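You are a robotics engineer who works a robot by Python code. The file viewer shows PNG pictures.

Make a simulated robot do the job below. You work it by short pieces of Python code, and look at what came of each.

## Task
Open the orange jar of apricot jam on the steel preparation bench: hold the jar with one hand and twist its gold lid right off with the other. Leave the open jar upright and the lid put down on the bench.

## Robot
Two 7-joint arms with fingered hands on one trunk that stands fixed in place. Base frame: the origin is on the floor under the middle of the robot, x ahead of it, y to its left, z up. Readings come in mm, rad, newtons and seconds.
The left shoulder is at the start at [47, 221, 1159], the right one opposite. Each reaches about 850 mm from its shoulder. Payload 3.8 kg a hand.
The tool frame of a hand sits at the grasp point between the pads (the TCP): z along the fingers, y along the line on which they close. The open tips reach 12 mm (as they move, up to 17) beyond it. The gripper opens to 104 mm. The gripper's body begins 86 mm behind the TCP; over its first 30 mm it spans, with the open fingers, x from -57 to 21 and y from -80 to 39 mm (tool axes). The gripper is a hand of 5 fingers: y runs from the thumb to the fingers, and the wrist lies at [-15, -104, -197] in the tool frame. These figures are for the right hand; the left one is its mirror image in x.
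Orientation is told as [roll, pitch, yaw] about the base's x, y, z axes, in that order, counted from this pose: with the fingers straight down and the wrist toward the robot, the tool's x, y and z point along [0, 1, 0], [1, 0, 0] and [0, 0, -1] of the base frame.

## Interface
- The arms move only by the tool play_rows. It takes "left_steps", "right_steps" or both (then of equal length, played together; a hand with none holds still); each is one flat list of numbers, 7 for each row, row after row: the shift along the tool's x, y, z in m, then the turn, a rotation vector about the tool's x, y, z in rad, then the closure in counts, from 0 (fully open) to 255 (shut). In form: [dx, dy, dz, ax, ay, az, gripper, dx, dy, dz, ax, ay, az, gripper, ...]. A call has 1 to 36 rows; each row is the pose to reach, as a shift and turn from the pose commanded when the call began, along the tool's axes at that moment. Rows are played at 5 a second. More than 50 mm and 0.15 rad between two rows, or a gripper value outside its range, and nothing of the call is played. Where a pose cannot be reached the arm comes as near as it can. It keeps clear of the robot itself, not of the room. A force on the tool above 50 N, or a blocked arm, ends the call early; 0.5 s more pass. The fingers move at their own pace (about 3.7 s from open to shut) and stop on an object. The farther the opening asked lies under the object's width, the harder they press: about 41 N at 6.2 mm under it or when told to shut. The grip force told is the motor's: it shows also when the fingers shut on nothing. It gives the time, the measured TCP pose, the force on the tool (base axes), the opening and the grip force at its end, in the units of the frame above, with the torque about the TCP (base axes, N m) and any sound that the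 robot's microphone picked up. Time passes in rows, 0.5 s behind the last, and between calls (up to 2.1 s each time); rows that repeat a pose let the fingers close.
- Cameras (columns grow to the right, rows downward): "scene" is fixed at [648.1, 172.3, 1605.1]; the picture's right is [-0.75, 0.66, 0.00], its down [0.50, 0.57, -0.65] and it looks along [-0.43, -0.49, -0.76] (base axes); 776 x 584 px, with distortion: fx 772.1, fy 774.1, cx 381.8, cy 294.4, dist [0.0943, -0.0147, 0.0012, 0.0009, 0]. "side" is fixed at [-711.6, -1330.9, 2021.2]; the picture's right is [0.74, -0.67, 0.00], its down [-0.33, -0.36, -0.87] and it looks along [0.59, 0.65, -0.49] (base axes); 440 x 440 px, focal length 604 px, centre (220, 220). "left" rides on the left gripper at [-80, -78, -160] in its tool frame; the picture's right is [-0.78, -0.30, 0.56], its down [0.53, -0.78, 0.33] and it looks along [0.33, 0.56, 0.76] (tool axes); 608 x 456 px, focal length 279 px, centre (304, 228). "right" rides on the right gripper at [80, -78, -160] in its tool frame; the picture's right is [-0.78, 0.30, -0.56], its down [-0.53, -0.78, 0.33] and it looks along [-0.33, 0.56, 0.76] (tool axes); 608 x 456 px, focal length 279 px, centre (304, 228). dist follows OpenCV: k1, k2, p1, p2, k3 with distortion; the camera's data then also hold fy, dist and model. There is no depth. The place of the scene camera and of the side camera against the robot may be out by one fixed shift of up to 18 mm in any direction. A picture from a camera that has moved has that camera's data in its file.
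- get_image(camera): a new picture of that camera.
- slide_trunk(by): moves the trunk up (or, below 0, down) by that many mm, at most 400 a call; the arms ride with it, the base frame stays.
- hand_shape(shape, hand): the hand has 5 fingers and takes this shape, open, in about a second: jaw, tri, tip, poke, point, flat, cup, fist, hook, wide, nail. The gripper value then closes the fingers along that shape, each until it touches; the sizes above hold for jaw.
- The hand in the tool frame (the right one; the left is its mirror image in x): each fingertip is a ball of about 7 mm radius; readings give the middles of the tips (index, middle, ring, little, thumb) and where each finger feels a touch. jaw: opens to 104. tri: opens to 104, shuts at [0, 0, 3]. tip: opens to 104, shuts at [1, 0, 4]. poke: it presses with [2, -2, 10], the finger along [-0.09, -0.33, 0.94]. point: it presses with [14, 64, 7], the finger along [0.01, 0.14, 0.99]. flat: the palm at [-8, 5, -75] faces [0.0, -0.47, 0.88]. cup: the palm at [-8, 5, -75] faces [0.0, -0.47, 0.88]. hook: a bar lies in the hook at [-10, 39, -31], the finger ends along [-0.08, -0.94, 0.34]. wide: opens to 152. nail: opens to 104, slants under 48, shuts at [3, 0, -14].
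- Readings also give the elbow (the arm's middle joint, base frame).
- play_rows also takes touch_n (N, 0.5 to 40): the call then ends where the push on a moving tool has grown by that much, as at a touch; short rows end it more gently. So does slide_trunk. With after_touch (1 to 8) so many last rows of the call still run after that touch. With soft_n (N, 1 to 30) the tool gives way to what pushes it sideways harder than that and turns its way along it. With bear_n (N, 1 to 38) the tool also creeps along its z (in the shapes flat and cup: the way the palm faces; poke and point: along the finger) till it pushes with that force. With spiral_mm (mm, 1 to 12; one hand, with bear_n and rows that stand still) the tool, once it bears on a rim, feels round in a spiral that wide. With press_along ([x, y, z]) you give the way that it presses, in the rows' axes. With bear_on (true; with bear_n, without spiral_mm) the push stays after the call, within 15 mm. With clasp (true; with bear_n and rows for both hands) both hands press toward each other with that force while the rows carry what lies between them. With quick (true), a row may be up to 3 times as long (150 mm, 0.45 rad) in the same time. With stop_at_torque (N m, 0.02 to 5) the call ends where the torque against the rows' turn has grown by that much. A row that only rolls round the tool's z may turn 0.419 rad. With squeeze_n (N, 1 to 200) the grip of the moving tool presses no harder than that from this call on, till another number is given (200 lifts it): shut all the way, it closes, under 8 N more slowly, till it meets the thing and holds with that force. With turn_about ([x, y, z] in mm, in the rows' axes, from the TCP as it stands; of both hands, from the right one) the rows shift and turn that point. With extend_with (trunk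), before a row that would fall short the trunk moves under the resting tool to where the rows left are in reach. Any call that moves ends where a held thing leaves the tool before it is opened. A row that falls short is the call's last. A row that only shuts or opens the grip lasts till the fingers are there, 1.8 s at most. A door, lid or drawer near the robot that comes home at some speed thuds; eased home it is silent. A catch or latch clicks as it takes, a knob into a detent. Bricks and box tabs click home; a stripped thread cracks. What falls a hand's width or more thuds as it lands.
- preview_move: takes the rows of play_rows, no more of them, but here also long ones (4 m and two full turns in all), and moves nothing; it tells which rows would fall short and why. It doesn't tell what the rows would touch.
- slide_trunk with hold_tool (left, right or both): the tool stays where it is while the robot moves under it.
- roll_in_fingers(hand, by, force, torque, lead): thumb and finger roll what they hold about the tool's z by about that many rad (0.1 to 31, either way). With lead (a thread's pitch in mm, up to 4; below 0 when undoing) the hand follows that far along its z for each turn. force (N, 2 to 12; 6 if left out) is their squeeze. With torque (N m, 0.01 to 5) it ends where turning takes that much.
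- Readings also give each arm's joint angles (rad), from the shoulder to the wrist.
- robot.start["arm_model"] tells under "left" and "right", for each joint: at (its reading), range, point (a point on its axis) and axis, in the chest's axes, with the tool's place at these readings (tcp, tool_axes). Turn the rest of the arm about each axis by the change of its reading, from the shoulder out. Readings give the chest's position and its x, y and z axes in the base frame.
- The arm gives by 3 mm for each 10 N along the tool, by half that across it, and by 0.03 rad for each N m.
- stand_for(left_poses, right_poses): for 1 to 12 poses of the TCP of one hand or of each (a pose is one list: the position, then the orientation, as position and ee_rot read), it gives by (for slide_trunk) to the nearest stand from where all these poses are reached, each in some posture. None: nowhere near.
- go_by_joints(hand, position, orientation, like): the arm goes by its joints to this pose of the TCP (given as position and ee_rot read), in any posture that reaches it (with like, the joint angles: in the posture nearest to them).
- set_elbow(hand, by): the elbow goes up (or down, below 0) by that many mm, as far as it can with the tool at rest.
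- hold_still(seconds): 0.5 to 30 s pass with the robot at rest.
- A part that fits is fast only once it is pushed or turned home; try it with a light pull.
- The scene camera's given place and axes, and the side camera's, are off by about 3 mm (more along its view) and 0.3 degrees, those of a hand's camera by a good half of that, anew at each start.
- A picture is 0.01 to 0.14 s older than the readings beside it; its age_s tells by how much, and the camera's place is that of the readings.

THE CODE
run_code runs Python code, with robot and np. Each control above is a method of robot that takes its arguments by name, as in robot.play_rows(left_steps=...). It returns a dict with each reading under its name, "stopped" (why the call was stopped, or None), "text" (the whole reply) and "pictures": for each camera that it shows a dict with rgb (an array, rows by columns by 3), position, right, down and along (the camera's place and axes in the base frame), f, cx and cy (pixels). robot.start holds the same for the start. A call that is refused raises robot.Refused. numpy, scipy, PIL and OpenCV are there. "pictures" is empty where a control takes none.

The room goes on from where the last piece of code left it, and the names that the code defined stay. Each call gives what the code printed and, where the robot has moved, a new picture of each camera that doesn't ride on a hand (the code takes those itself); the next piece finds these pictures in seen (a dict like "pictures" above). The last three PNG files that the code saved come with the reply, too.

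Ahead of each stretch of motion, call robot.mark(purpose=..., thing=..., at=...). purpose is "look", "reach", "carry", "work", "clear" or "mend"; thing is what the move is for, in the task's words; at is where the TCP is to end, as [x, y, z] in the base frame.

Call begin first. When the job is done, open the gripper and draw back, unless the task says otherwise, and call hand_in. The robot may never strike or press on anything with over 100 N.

Request:
begin()

```text
The code runs in /workdir/runs/start0.
t: 0.0
left_position: [505.5, 68.6, 1097.1]
left_ee_rot: [0.001, 0.0, -0.002]
left_contact_force: [-0.1, 0.1, -0.7]
left_wrist_torque: [-0.03, 0.01, -0.01]
left_gripper_width: 103.8
left_grasp_force: 0.1
left_shape: jaw
left_fingertips: [[-6.8, 58.2, 2.4], [11.0, 59.3, 3.5], [27.9, 60.1, -0.1], [43.2, 58.0, -19.1], [-0.1, -58.0, 2.5]]
left_joint angles: [1.471, 0.52, -0.916, 1.93, 0.899, -1.894, 1.044]
left_elbow: [308.3, 347.2, 1118.2]
right_position: [363.2, -287.1, 1178.1]
right_ee_rot: [0.0, 0.0, 0.001]
right_contact_force: [0.3, 0.3, -0.5]
right_wrist_torque: [0.01, 0.02, 0.0]
right_gripper_width: 103.5
right_grasp_force: 0.0
right_shape: jaw
right_fingertips: [[6.2, 57.7, 3.1], [-11.2, 59.1, 4.1], [-28.8, 59.3, -0.2], [-43.4, 56.7, -18.9], [0.7, -59.3, 1.9]]
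right_joint angles: [0.602, 1.805, 0.255, 2.279, 1.798, -1.48, 0.749]
right_elbow: [35.7, -502.1, 1237.0]
trunk travel left (down, up): [-236.0, 220.0]
chest position: [7.3, -0.9, 1163.3]
chest axes: [[0.9918, -0.0002, -0.1281], [0.0002, 1.0, 0.0001], [0.1281, -0.0001, 0.9918]]
at 0 s; pictures: scene, side
```

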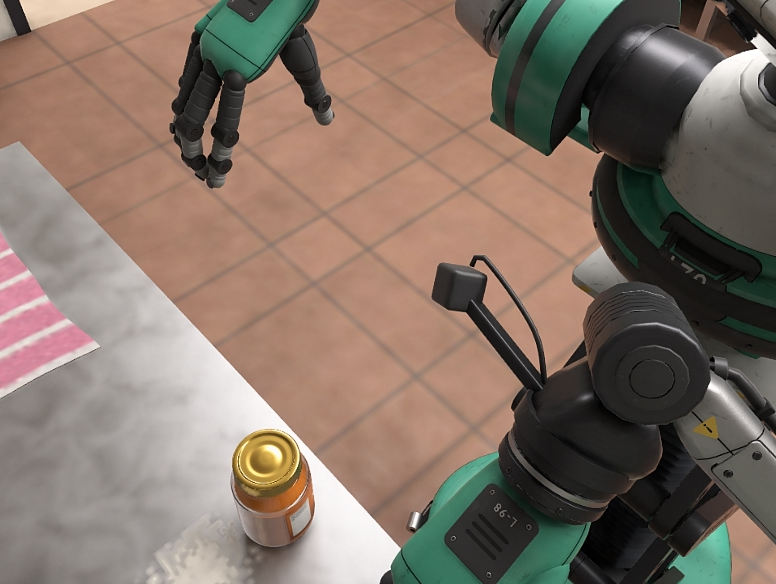

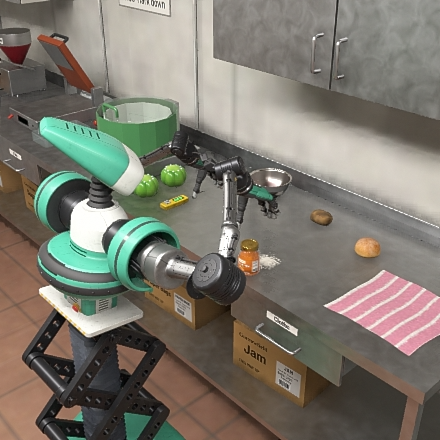

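```python
from PIL import Image
import cv2, json
print(robot.start.keys())
print(robot.start['arm_model'])
P={}
for c in ['scene','side','left','right']:
    r=robot.get_image(camera=c)
    P[c]=r['pictures'][c]
    print(c,{k:v for k,v in P[c].items() if k!='rgb'})
Image.fromarray(P['left']['rgb']).resize((1216,912),Image.LANCZOS).save('l.png')
Image.fromarray(P['right']['rgb']).resize((1216,912),Image.LANCZOS).save('r.png')
Image.fromarray(P['side']['rgb']).resize((1320,1320),Image.LANCZOS).save('s.png')
```

```text
dict_keys(['stopped', 'text', 't', 'left_position', 'left_ee_rot', 'left_contact_force', 'left_wrist_torque', 'left_gripper_width', 'left_grasp_force', 'left_shape', 'left_fingertips', 'left_joint angles', 'left_elbow', 'right_position', 'right_ee_rot', 'right_contact_force', 'right_wrist_torque', 'right_gripper_width', 'right_grasp_force', 'right_shape', 'right_fingertips', 'right_joint angles', 'right_elbow', 'trunk travel left (down, up)', 'chest position', 'chest axes', 'pictures', 'arm_model'])
{'left': {'at': [1.47201, 0.51958, -0.91647, 1.92981, 0.89797, -1.89368, 1.04336], 'range': [[-1.15192, 2.96706], [-0.40143, 2.56563], [-2.56563, 2.56563], [0.03491, 2.51327], [-2.86234, 2.86234], [-2.00713, 2.00713], [-3.00197, 3.00197]], 'point': [[39.7, 152.2, 0.2], [39.7, 221.2, 0.2], [115.4, 264.7, -7.3], [305.3, 345.8, -8.0], [346.5, 266.4, 54.4], [373.2, 83.7, 179.5], [411.6, 83.7, 140.2]], 'axis': [[0.0, -1.0, 0.0001], [0.0985, 0.0001, 0.9951], [-0.8638, -0.4965, 0.0855], [0.2226, -0.5284, -0.8193], [-0.1196, 0.8192, -0.5608], [-0.618, -0.5036, -0.6038], [-0.6989, 0.0002, 0.7152]], 'slides': [False, False, False, False, False, False, False], 'tcp': [502.0, 68.6, -2.8], 'tool_axes': [[0.0, 1.0, -0.0003], [0.9918, 0.0001, 0.1278], [0.1278, -0.0003, -0.9918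]]}, 'right': {'at': [0.60266, 1.80502, 0.25499, 2.28027, 1.79699, -1.47986, 0.74892], 'range': [[-1.15192, 2.96706], [-0.40143, 2.56563], [-2.56563, 2.56563], [0.03491, 2.51327], [-2.86234, 2.86234], [-2.00713, 2.00713], [-3.00197, 3.00197]], 'point': [[39.7, -152.0, 0.2], [39.7, -221.0, 0.2], [28.2, -306.2, 17.0], [20.8, -503.3, 78.3], [91.9, -452.9, 143.8], [222.3, -301.6, 243.0], [260.8, -301.6, 203.7]], 'axis': [[0.0, -1.0, 0.0001], [-0.8237, 0.0, -0.567], [-0.1316, -0.9727, 0.1912], [-0.7415, 0.2246, 0.6322], [0.5849, 0.6781, 0.4451], [0.4867, -0.7324, 0.4762], [0.6993, -0.0001, -0.7148]], 'slides': [False, False, False, False, False, False, False], 'tcp': [351.2, -286.7, 60.8], 'tool_axes': [[0.0001, 1.0, 0.0], [0.9917, -0.0001, 0.1283], [0.1283, -0.0001, -0.9917]]}}
scene {'position': array([ 648.1,  172.3, 1605.1]), 'right': array([-0.75  ,  0.6615,  0.    ]), 'down': array([ 0.5036,  0.571 , -0.6484]), 'along': array([-0.4289, -0.4863, -0.7613]), 'f': 772.1, 'cx': 381.8, 'cy': 294.4, 'fy': 774.1, 'dist': array([ 0.0943, -0.0147,  0.0012,  0.0009,  0.    ]), 'model': 'radial', 'age_s': 0.058}
side {'position': array([ -711.6, -1330.9,  2021.2]), 'right': array([ 0.7387, -0.674 ,  0.    ]), 'down': array([-0.328 , -0.3595, -0.8736]), 'along': array([ 0.5889,  0.6453, -0.4866]), 'f': 604.4, 'cx': 220.0, 'cy': 220.0, 'age_s': 0.091}
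left {'position': array([ 426.6,  -13.3, 1255.9]), 'right': array([-0.2958, -0.7769, -0.5559]), 'down': array([-0.7768,  0.5344, -0.3333]), 'along': array([ 0.5559,  0.3332, -0.7615]), 'f': 279.2, 'cx': 304.0, 'cy': 228.0, 'age_s': 0.041}
right {'position': array([ 285.7, -208.2, 1338.5]), 'right': array([ 0.2964, -0.7757,  0.5571]), 'down': array([-0.7774, -0.5349, -0.3312]), 'along': array([ 0.5549, -0.335 , -0.7616]), 'f': 279.2, 'cx': 304.0, 'cy': 228.0, 'age_s': 0.022}
at 0 s; pictures: l.png, r.png, s.png
```

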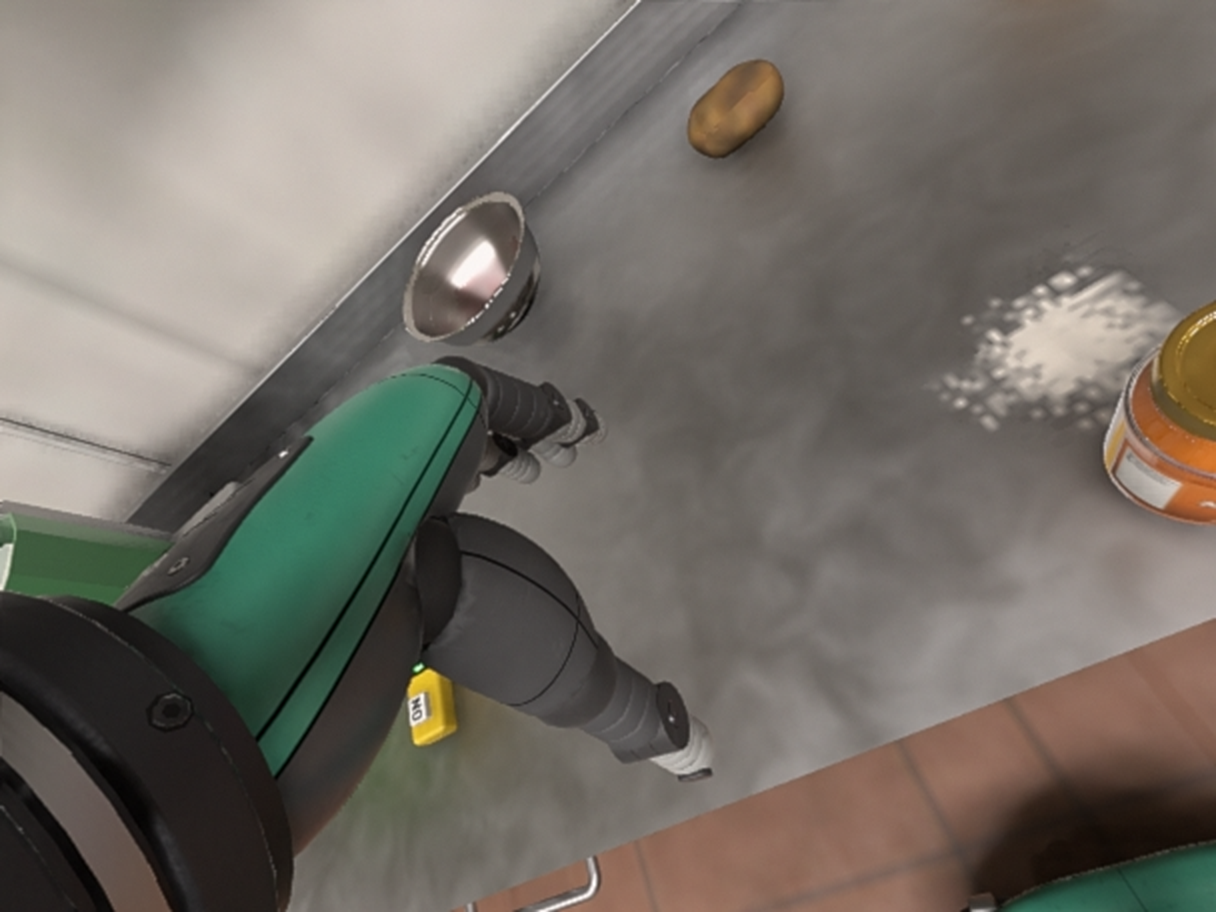

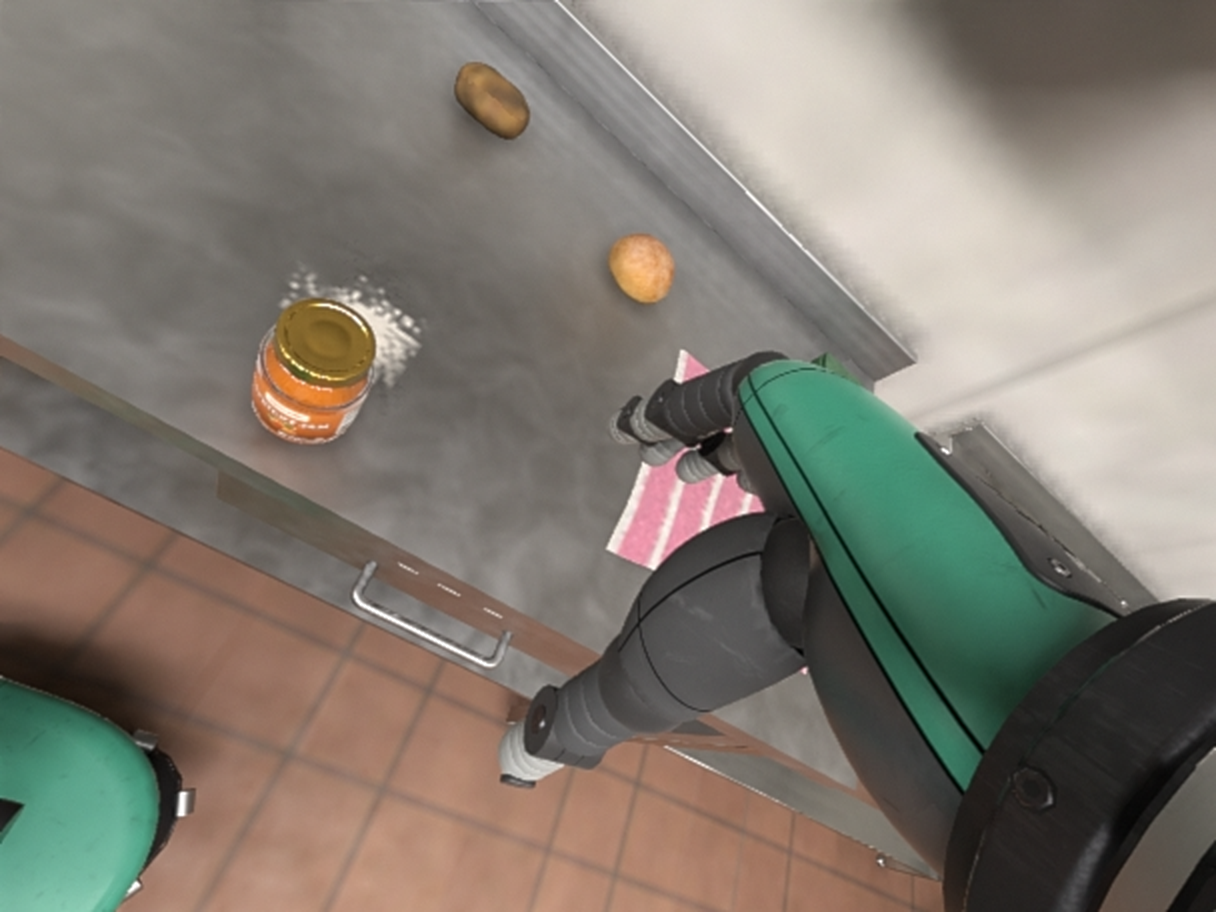

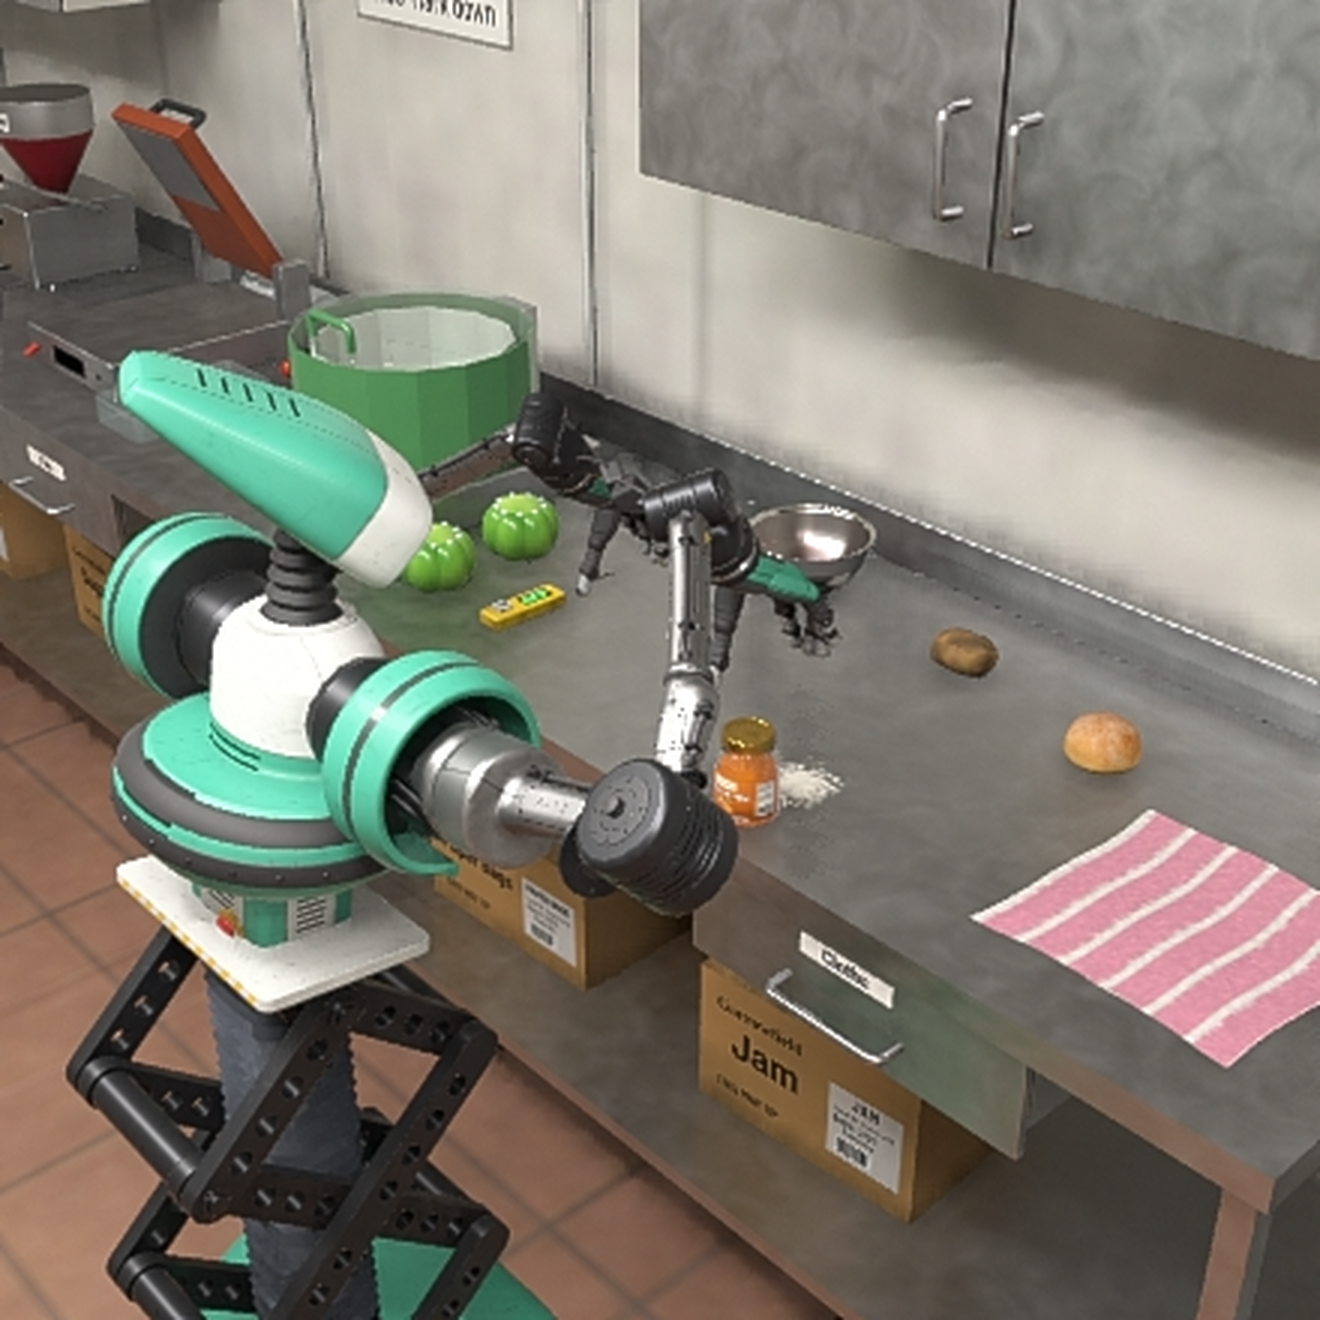

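```python
def K(p): return np.array([[p['f'],0,p['cx']],[0,p.get('fy',p['f']),p['cy']],[0,0,1.]])
def ray(p,u,v):
    if 'dist' in p:
        x,y=cv2.undistortPoints(np.array([[[u,v]]],float),K(p),np.array(p['dist'],float))[0,0]
    else: x,y=(u-p['cx'])/p['f'],(v-p['cy'])/p['f']
    d=x*np.array(p['right'])+y*np.array(p['down'])+np.array(p['along'])
    return np.array(p['position'],float),d/np.linalg.norm(d)
def proj(p,X):
    X=np.atleast_2d(X)-np.array(p['position'])
    C=np.stack([X@p['right'],X@p['down'],X@p['along']],1)
    return cv2.projectPoints(C,np.zeros(3),np.zeros(3),K(p),np.array(p.get('dist',np.zeros(5)),float))[0][:,0]
def tri(rs):
    A=np.zeros((3,3));b=np.zeros(3)
    for o,d in rs:
        M=np.eye(3)-np.outer(d,d);A+=M;b+=M@o
    X=np.linalg.solve(A,b)
    return X,[np.linalg.norm(np.cross(X-o,d)) for o,d in rs]
def onz(p,u,v,z):
    o,d=ray(p,u,v);return o+d*(z-o[2])/d[2]
def crop(p,u,v,h,s):
    return Image.fromarray(p['rgb']).crop((u-h,v-h,u+h,v+h)).resize((2*h*s,2*h*s),Image.BICUBIC)
crop(P['scene'],270,490,70,7).save('a.png')
crop(P['right'],156,186,50,10).save('b.png')
crop(P['side'],249,257,30,16).save('c.png')
print(tri([ray(P['scene'],266.5,457),ray(P['right'],163,169),ray(P['side'],250,243.5)]))
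print(tri([ray(P['left'],368,54),ray(P['right'],246,50),ray(P['side'],321.5,217)]))
print(tri([ray(P['scene'],100,346),ray(P['right'],303.5,274.5),ray(P['side'],324,305.5)]))
```

```text
(array([ 498.75726156, -147.37837733,  987.36653886]), [np.float64(3.0851277506007655), np.float64(6.577472597427894), np.float64(4.321442615813869)])
(array([ 927.0618287 , -102.85121188,  909.0098272 ]), [np.float64(3.528654635148189), np.float64(3.5324436347644554), np.float64(5.366597246750708)])
(array([ 530.54231497, -443.68084946,  884.17235121]), [np.float64(5.288893043336132), np.float64(7.869375374418996), np.float64(4.2482422401148305)])
at 0 s; pictures: a.png, b.png, c.png
```

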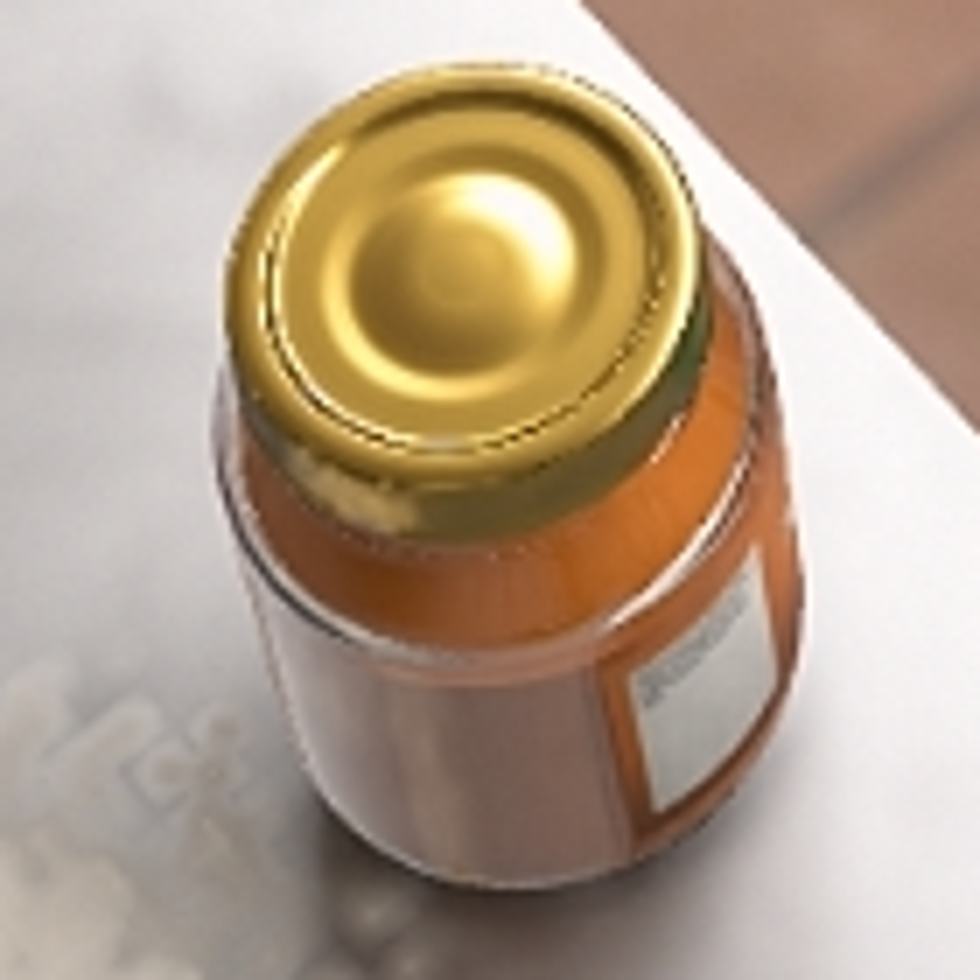

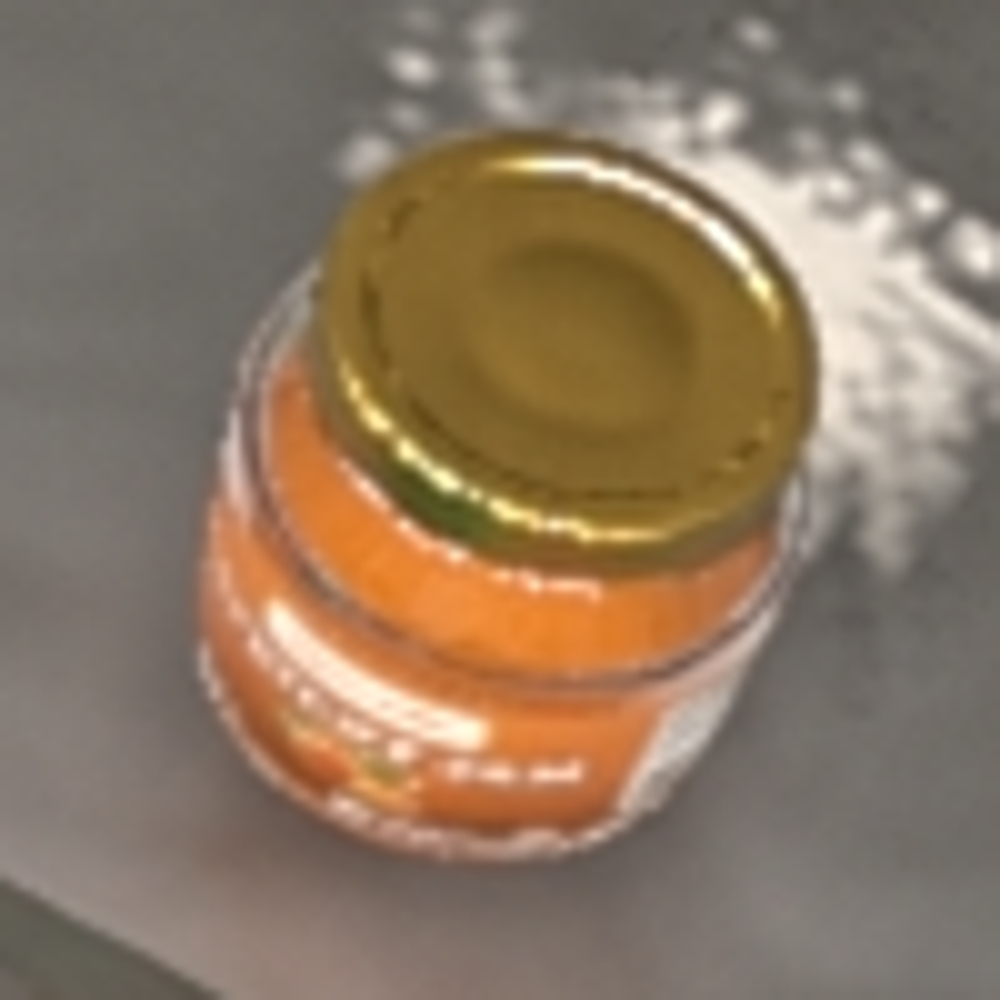

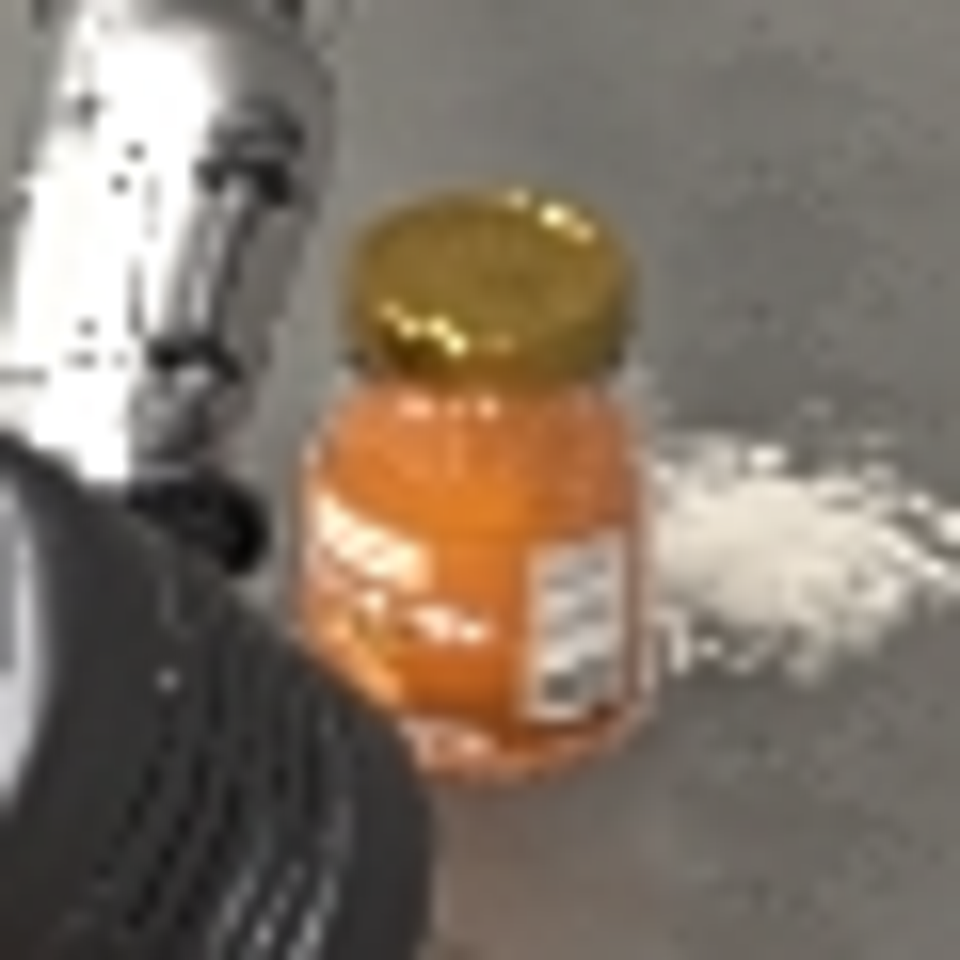

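```python
Image.fromarray(P['left']['rgb']).crop((488,140,608,270)).resize((960,1040),Image.BICUBIC).save('a.png')
Image.fromarray(P['scene']['rgb']).crop((150,70,350,210)).resize((1200,840),Image.BICUBIC).save('b.png')
print(tri([ray(P['left'],368,54),ray(P['right'],246,50)]))
```

```text
(array([ 912.4581514 , -102.20601359,  915.88569659]), [np.float64(0.34515624798169287), np.float64(0.34515624798142375)])
at 0 s; pictures: a.png, b.png
```

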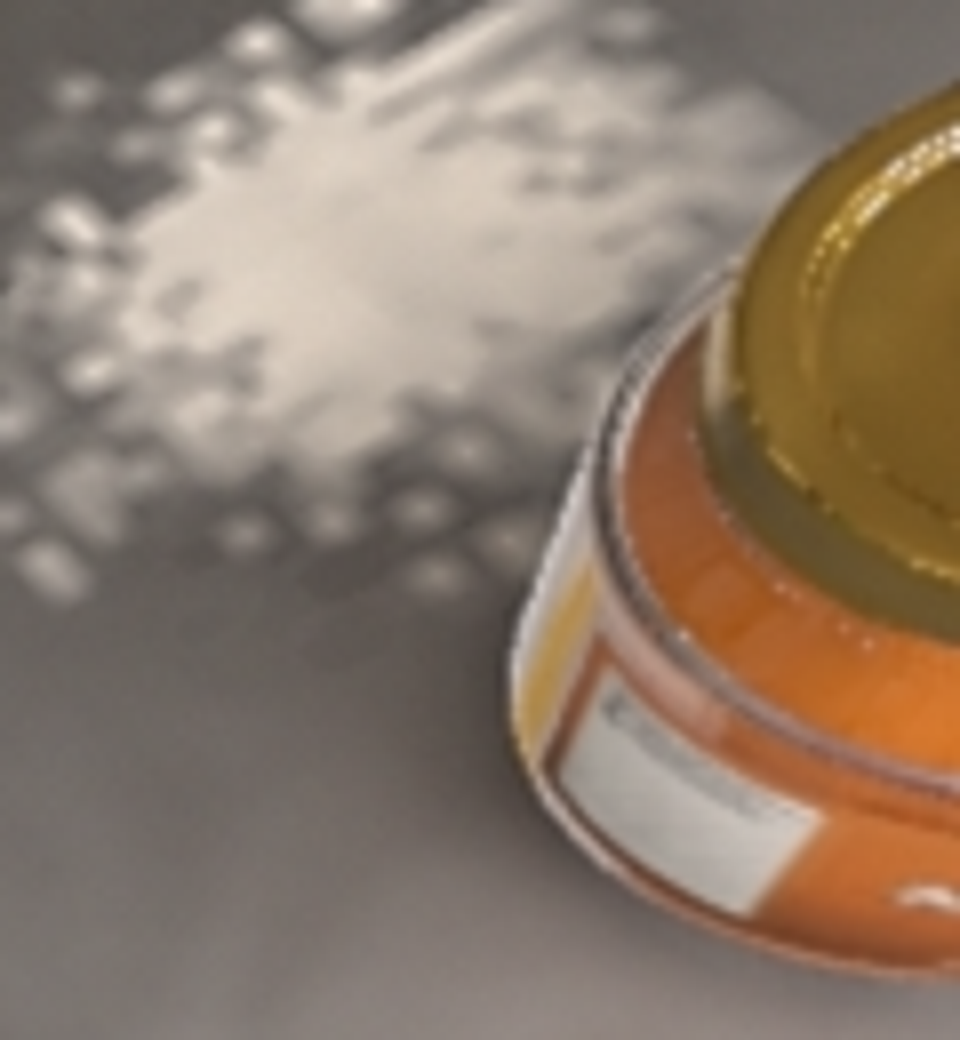

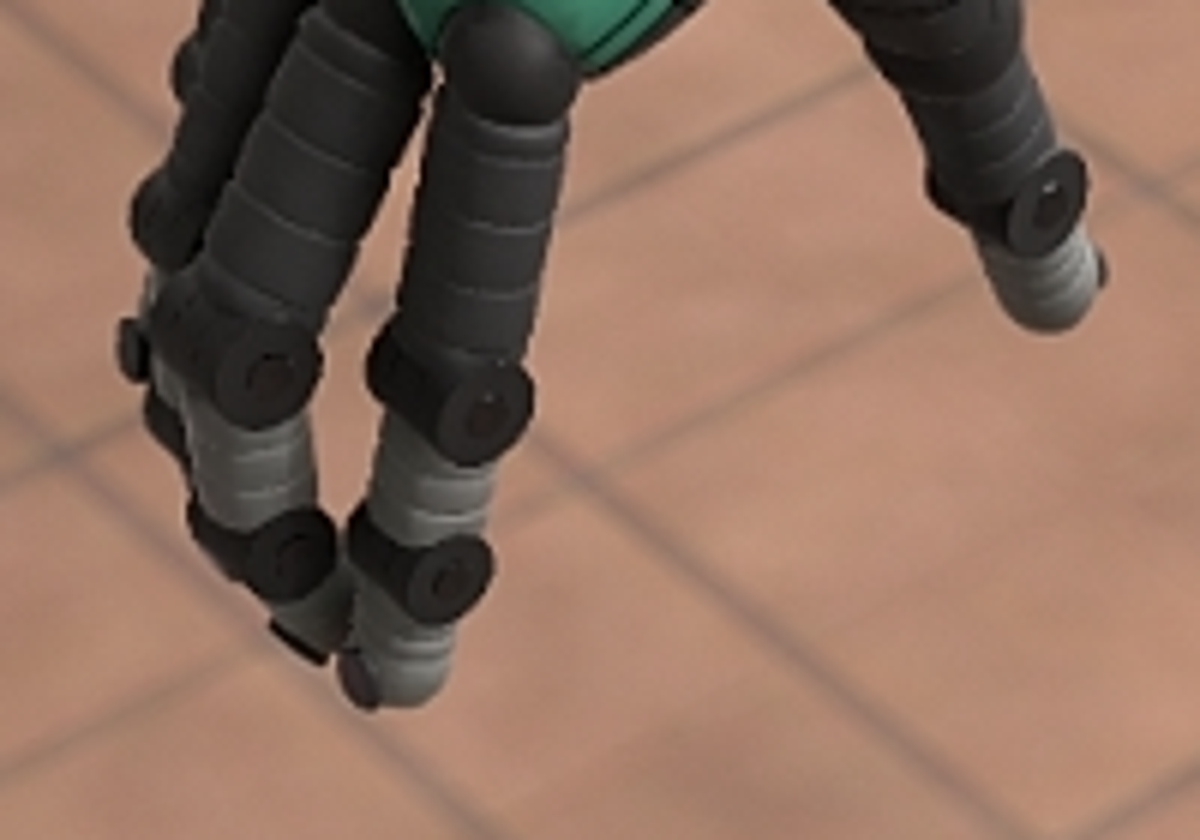

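```python
from scipy.optimize import least_squares
from scipy.spatial.transform import Rotation as Rot, Slerp
R0=np.array([[0,1,0],[1,0,0],[0,0,-1.]]).T
def Rm(rpy): return Rot.from_euler('xyz',rpy).as_matrix()@R0
def rpy(R): return Rot.from_matrix(R@R0.T).as_euler('xyz')
def px(o,s,L): return np.array(L)/s+np.array(o)-0.5
obs={'scene':dict(top=px((200,420),7,[(225,290),(240,222),(300,130),(400,73),(480,60),(570,72),(650,125),(695,200)]),
 lb=px((200,420),7,[(243,420),(290,490),(370,535),(450,545),(550,530),(640,475),(700,385)]),
 jb=px((200,420),7,[(320,790),(400,860),(520,890),(620,870),(720,800),(790,680)]),
 sh=px((200,420),7,[(213,440),(250,555),(340,640),(450,668),(580,645),(700,550),(770,400)])),
'right':dict(top=px((106,136),10,[(330,240),(400,160),(530,128),(650,150),(760,225),(818,350)]),
 lb=px((106,136),10,[(320,420),(380,490),(470,550),(600,575),(700,560),(770,510)]),
 jb=px((106,136),10,[(200,660),(250,765),(350,835),(480,865),(600,845),(680,785)]),
 sh=px((106,136),10,[(235,400),(280,545),(400,650),(560,697),(700,670),(805,540)])),
'left':dict(top=px((488,140),8,[(955,82),(870,130),(790,200),(745,280)]),
 lb=px((488,140),8,[(700,410),(725,500),(790,580),(870,625),(950,645)]),
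 jb=px((488,140),8,[(515,740),(560,835),(650,905),(770,955),(900,978)]),
 sh=px((488,140),8,[(640,345),(590,480),(630,610),(760,730),(950,800)]))}
th=np.linspace(0,2*np.pi,1440)
def circ(cx,cy,z,r): return np.stack([cx+r*np.cos(th),cy+r*np.sin(th),z+0*th],1)
S=robot.start
tipsR=np.array(S['right_position'])+np.array(S['right_fingertips'])@Rm(S['right_ee_rot']).T
def res(x):
    cx,cy,zt,zl,zs,z0,rl,rb=x[:8];out=[]
    for c in obs:
        p=dict(P[c])
        if c=='scene': p['position']=p['position']+x[8:11]
        for k,(z,r) in dict(top=(zt,rl),lb=(zl,rl),jb=(z0,rb),sh=(zs,rb)).items():
            q=proj(p,circ(cx,cy,z,r));m=q.mean(0)
            for u in obs[c][k]:
                d=np.linalg.norm(q-u,axis=1);i=d.argmin();t=q[(i+1)%1439]-q[i-1 if i else 1438];t/=np.linalg.norm(t)
                out.append(t[0]*(u-q[i])[1]-t[1]*(u-q[i])[0])
        if c=='scene':
            out+=list(0.2*(proj(p,tipsR[[4,0]])-px((150,70),6,[(1050,285),(400,660)])).ravel())
    out+=list(x[8:11]/20)
    return out
f=least_squares(res,[495,-147,987,975,955,885,30,37,0,0,0],diff_step=None,x_scale=1)
print(f.x.round(1),np.std(f.fun))
z0=f.x[5]
ps=dict(P['scene']);ps['position']=ps['position']+f.x[8:11]
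for z in [z0,z0-3]:
  print('edge',onz(ps,20,142,z),onz(ps,395,545,z),onz(P['left'],607,309,z),onz(P['left'],240,451,z),onz(P['right'],0,167,z),onz(P['right'],295,325,z))
print(tri([ray(ps,100,346),ray(P['right'],303.5,274.5)]))
for n,(u,v) in dict(remote=(216,355),bowl=(240,140),flour=(535,170)).items(): print(n,onz(P['left'],u,v,z0+10))
for n,(u,v) in dict(remote=(174,202),pep1=(146,186),pep2=(173,176),bowl=(270,182),flour=(268,261)).items(): print(n,onz(P['side'],u,v,z0+10))
```

```text
[ 492.5 -147.7  988.2  974.1  954.3  887.2   29.6   35.8  -13.    -5.5
  -10.4] 0.5553816694885918
edge [ 432.87954912 -834.54708004  887.19570153] [430.50261389 -46.62973781 887.19570153] [ 429.00270633 -102.83165011  887.19570153] [427.93787803 370.89876485 887.19570153] [425.71381096   9.9835987  887.19570153] [ 424.55851916 -458.32814072  887.19570153]
edge [ 432.02204774 -838.79274192  884.19570153] [429.63503435 -47.53464713 884.19570153] [ 429.02225619 -103.56013348  884.19570153] [427.94876381 374.02483715 884.19570153] [426.64453871  11.43395226 884.19570153] [ 425.48156722 -459.99084242  884.19570153]
(array([ 523.84881107, -445.00089155,  879.75454283]), [np.float64(0.3142261912851484), np.float64(0.3142261912850736)])
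remote [570.38780618 385.87590232 897.19570153]
bowl [1015.51688731  219.17056166  897.19570153]
flour [ 573.71117568 -144.2404167   897.19570153]
remote [612.18533569 395.20080966 897.19570153]
pep1 [616.54867568 591.13309026 897.19570153]
pep2 [764.03832947 592.60787087 897.19570153]
bowl [1034.60712236  263.01610512  897.19570153]
flour [ 576.01151176 -162.57454938  897.19570153]
at 0 s; pictures: none, as the robot has not moved
```

```python
J=np.array([492.5,-147.7]);ZB=884.
cmd={h:(np.array(S[h+'_position'],float),Rm(S[h+'_ee_rot'])) for h in ['left','right']}
def rows(h,poses,base=None):
    p0,Rr=base or cmd[h];out=[]
    for p,R,g in poses:
        out+=list(Rr.T@(np.array(p)-p0)/1000)+list(Rot.from_matrix(Rr.T@R).as_rotvec())+[float(g)]
    return [float(v) for v in out]
def Rside(az,tilt):
    a,t=np.radians([az,tilt])
    z=np.array([np.cos(a)*np.cos(t),np.sin(a)*np.cos(t),-np.sin(t)])
    y=np.array([-np.sin(a),np.cos(a),0]);x=np.cross(y,z)
    return np.stack([x,y,z],1)
def Ry(d): return Rm([0,0,np.radians(d)])
def lin(a,b,n,g=0):
    sl=Slerp([0,1],Rot.from_matrix([a[1],b[1]]))
    return [(a[0]+(b[0]-a[0])*s,sl(s).as_matrix(),g) for s in np.linspace(0,1,n+1)[1:]]
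for az in [-90,-75,-60]:
    R=Rside(az,15);g=np.array([*J,936]);pre=g-R[:,2]*100
    r=robot.preview_move(left_steps=rows('left',lin(cmd['left'],(pre,R),12)+lin((pre,R),(g,R),4)))
    print(az,rpy(R).round(2),r['text'])
g=np.array([*J,988.])
for y0 in [0,-45,-90,-120]:
    L=lin(cmd['right'],(g+[0,0,60],Ry(y0)),6)+[(g,Ry(y),0) for y in range(y0,y0+361,15)]
    r=robot.preview_move(right_steps=rows('right',L))
    print(y0,r['text'])
```

```text
-90 [-1.31  0.    0.  ] every row is in reach
left fingertips at the last pose, as now bent (base frame): [[550.0, -152.0, 941.0], [551.0, -149.0, 924.0], [552.0, -141.0, 909.0], [549.0, -118.0, 899.0], [433.0, -150.0, 935.0]]
-75 [-1.31  0.    0.26] every row is in reach
left fingertips at the last pose, as now bent (base frame): [[549.0, -137.0, 941.0], [549.0, -134.0, 924.0], [548.0, -125.0, 909.0], [540.0, -105.0, 899.0], [436.0, -165.0, 935.0]]
-60 [-1.31  0.    0.52] every row is in reach
left fingertips at the last pose, as now bent (base frame): [[545.0, -123.0, 941.0], [544.0, -119.0, 924.0], [540.0, -112.0, 909.0], [527.0, -94.0, 899.0], [442.0, -179.0, 935.0]]
0 right hand would fall short: row 17, 18, 19, 20, 21, 22, 23, 24, 25, 26, 27 (row 17: joint 1, 2 at its end (1 is at the shoulder); short by 1.0 mm and 0.122 rad; another posture of the arm reaches the last pose; with extend_with the robot looks for a place from which the rows are in reach)
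right fingertips at the last pose, as now bent (base frame): [[551.0, -142.0, 986.0], [552.0, -159.0, 985.0], [552.0, -176.0, 989.0], [550.0, -191.0, 1008.0], [434.0, -147.0, 987.0]]
-45 right hand would fall short: row 20, 21, 22, 23, 24, 25, 26, 27, 28, 29, 30 (row 20: joint 1, 2 at its end (1 is at the shoulder); short by 1.0 mm and 0.122 rad; another posture of the arm reaches the last pose; with extend_with the robot looks for a place from which the rows are in reach)
right fingertips at the last pose, as now bent (base frame): [[538.0, -184.0, 986.0], [527.0, -197.0, 985.0], [515.0, -209.0, 989.0], [503.0, -218.0, 1008.0], [451.0, -106.0, 987.0]]
-90 right hand would fall short: row 6, 7, 8, 23, 24, 25, 26, 27, 28, 29, 30, 31 (row 6: joint 2, 6 at its end (1 is at the shoulder); short by 32.0 mm and 0.227 rad; another posture of the arm reaches the last pose; with extend_with the robot looks for a place from which the rows are in reach)
right fingertips at the last pose, as now bent (base frame): [[499.0, -205.0, 986.0], [482.0, -206.0, 985.0], [465.0, -206.0, 989.0], [450.0, -204.0, 1008.0], [493.0, -88.0, 987.0]]
-120 right hand would fall short: row 5, 6, 7, 8, 9, 10, 11, 25, 26, 27, 28, 29, 30, 31 (row 5: joint 2, 6 at its end (1 is at the shoulder); short by 23.0 mm and 0.209 rad; another posture of the arm reaches the last pose; with extend_with the robot looks for a place from which the rows are in reach)
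right fingertips at the last pose, as now bent (base frame): [[469.0, -201.0, 986.0], [454.0, -193.0, 985.0], [439.0, -184.0, 989.0], [427.0, -175.0, 1008.0], [522.0, -96.0, 987.0]]
at 0 s; pictures: scene, side
```

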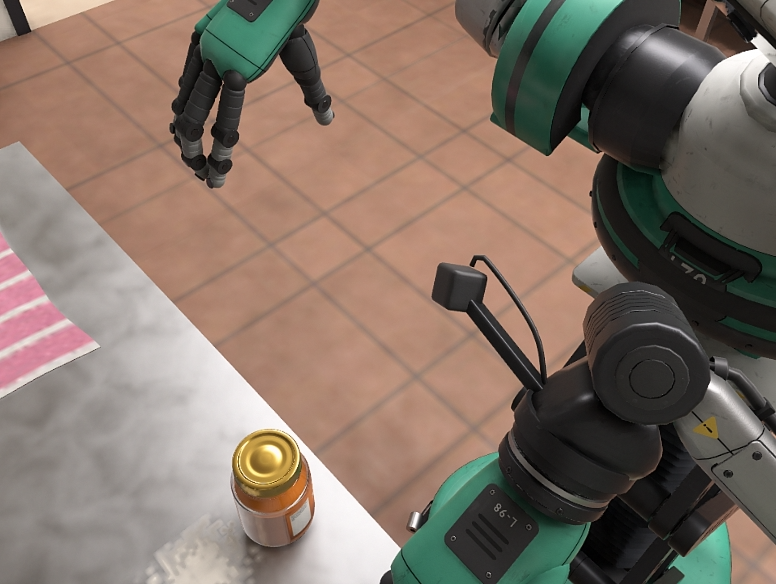

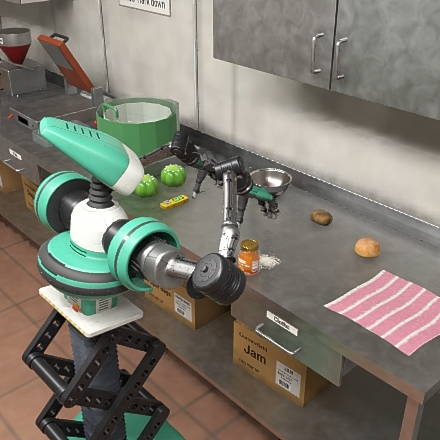

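```python
def ease(n):
    s=np.linspace(0,1,n+1)[1:];return 0.35*s+0.65*(3*s**2-2*s**3)
def seg(a,b,n,g0,g1=None):
    g1=g0 if g1 is None else g1
    sl=Slerp([0,1],Rot.from_matrix([a[1],b[1]]))
    return [(a[0]+(b[0]-a[0])*s,sl(min(s,1)).as_matrix(),g0+(g1-g0)*min(s,1)) for s in ease(n)]
def play(left=None,right=None,**k):
    a={}
    if left: a['left_steps']=rows('left',left)
    if right: a['right_steps']=rows('right',right)
    r=robot.play_rows(**a,**k)
    for h,L in (('left',left),('right',right)):
        if L:
            cmd[h]=(np.array(L[-1][0],float),L[-1][1]) if not r['stopped'] else (np.array(r[h+'_position'],float),Rm(r[h+'_ee_rot']))
    print(r['text']);return r
def pics(*cs):
    for c in cs:
        P[c]=robot.get_image(camera=c)['pictures'][c]
        im=Image.fromarray(P[c]['rgb']);im.resize((im.width*2,im.height*2),Image.LANCZOS).save(c+'.png')
P0=dict(P)
RL=Rside(-85,15);gL=np.array([*J,938.]);preL=gL-RL[:,2]*90
hov=np.array([*J,1040.])
robot.mark(purpose='reach',thing='gold lid of the jam jar',at=hov.tolist())
r=robot.hand_shape(shape='tri',hand='right');print(r['right_fingertips'])
robot.mark(purpose='reach',thing='orange jar of apricot jam (left hand) and its gold lid (right hand)',at=preL.tolist())
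r=play(left=seg(cmd['left'],(preL,RL),14,0),right=seg(cmd['right'],(hov,Ry(-50)),14,0,55))
pics('left','right')
```

```text
[[9.5, 57.8, 2.3], [-9.0, 59.1, 4.2], [-25.1, -8.4, -50.3], [-36.4, -7.5, -55.3], [0.7, -59.3, 1.9]]
t: 4.2
left_position: [484.4, -62.2, 960.3]
left_ee_rot: [-1.312, -0.002, 0.087]
left_contact_force: [-0.8, 0.2, 0.0]
left_wrist_torque: [0.01, -0.04, -0.02]
left_gripper_width: 103.8
left_grasp_force: 0.1
left_shape: jaw
left_fingertips: [[-6.8, 58.2, 2.4], [11.0, 59.3, 3.5], [27.9, 60.1, -0.1], [43.2, 58.0, -19.1], [-0.1, -58.0, 2.5]]
left_joint angles: [0.459, 0.578, -0.733, 2.07, 0.506, -0.503, 1.578]
left_elbow: [147.9, 364.2, 928.2]
right_position: [493.0, -148.3, 1041.3]
right_ee_rot: [-0.003, 0.002, -0.873]
right_contact_force: [-0.3, -0.5, 0.4]
right_wrist_torque: [-0.01, 0.0, -0.02]
right_gripper_width: 82.6
right_grasp_force: 0.0
right_shape: tri
right_fingertips: [[8.9, 47.5, 2.8], [-9.1, 47.1, 3.7], [-25.2, -7.5, -54.9], [-36.8, -7.9, -61.5], [-0.7, -49.1, 3.1]]
right_joint angles: [-0.787, 2.557, 1.087, 1.929, 1.484, -1.632, 2.079]
right_elbow: [262.5, -359.7, 1305.9]
left joints allow a turn about the tool's z of: [6.283, -2.269]
right joints allow a turn about the tool's z of: [0.175, -3.316]
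trunk travel left (down, up): [-236.0, 220.0]
chest position: [7.5, -0.8, 1163.5]
chest axes: [[0.9918, 0.0, -0.1281], [0.0, 1.0, 0.0], [0.1281, 0.0, 0.9918]]
at 4 s; pictures: scene, side, left.png, right.png
```

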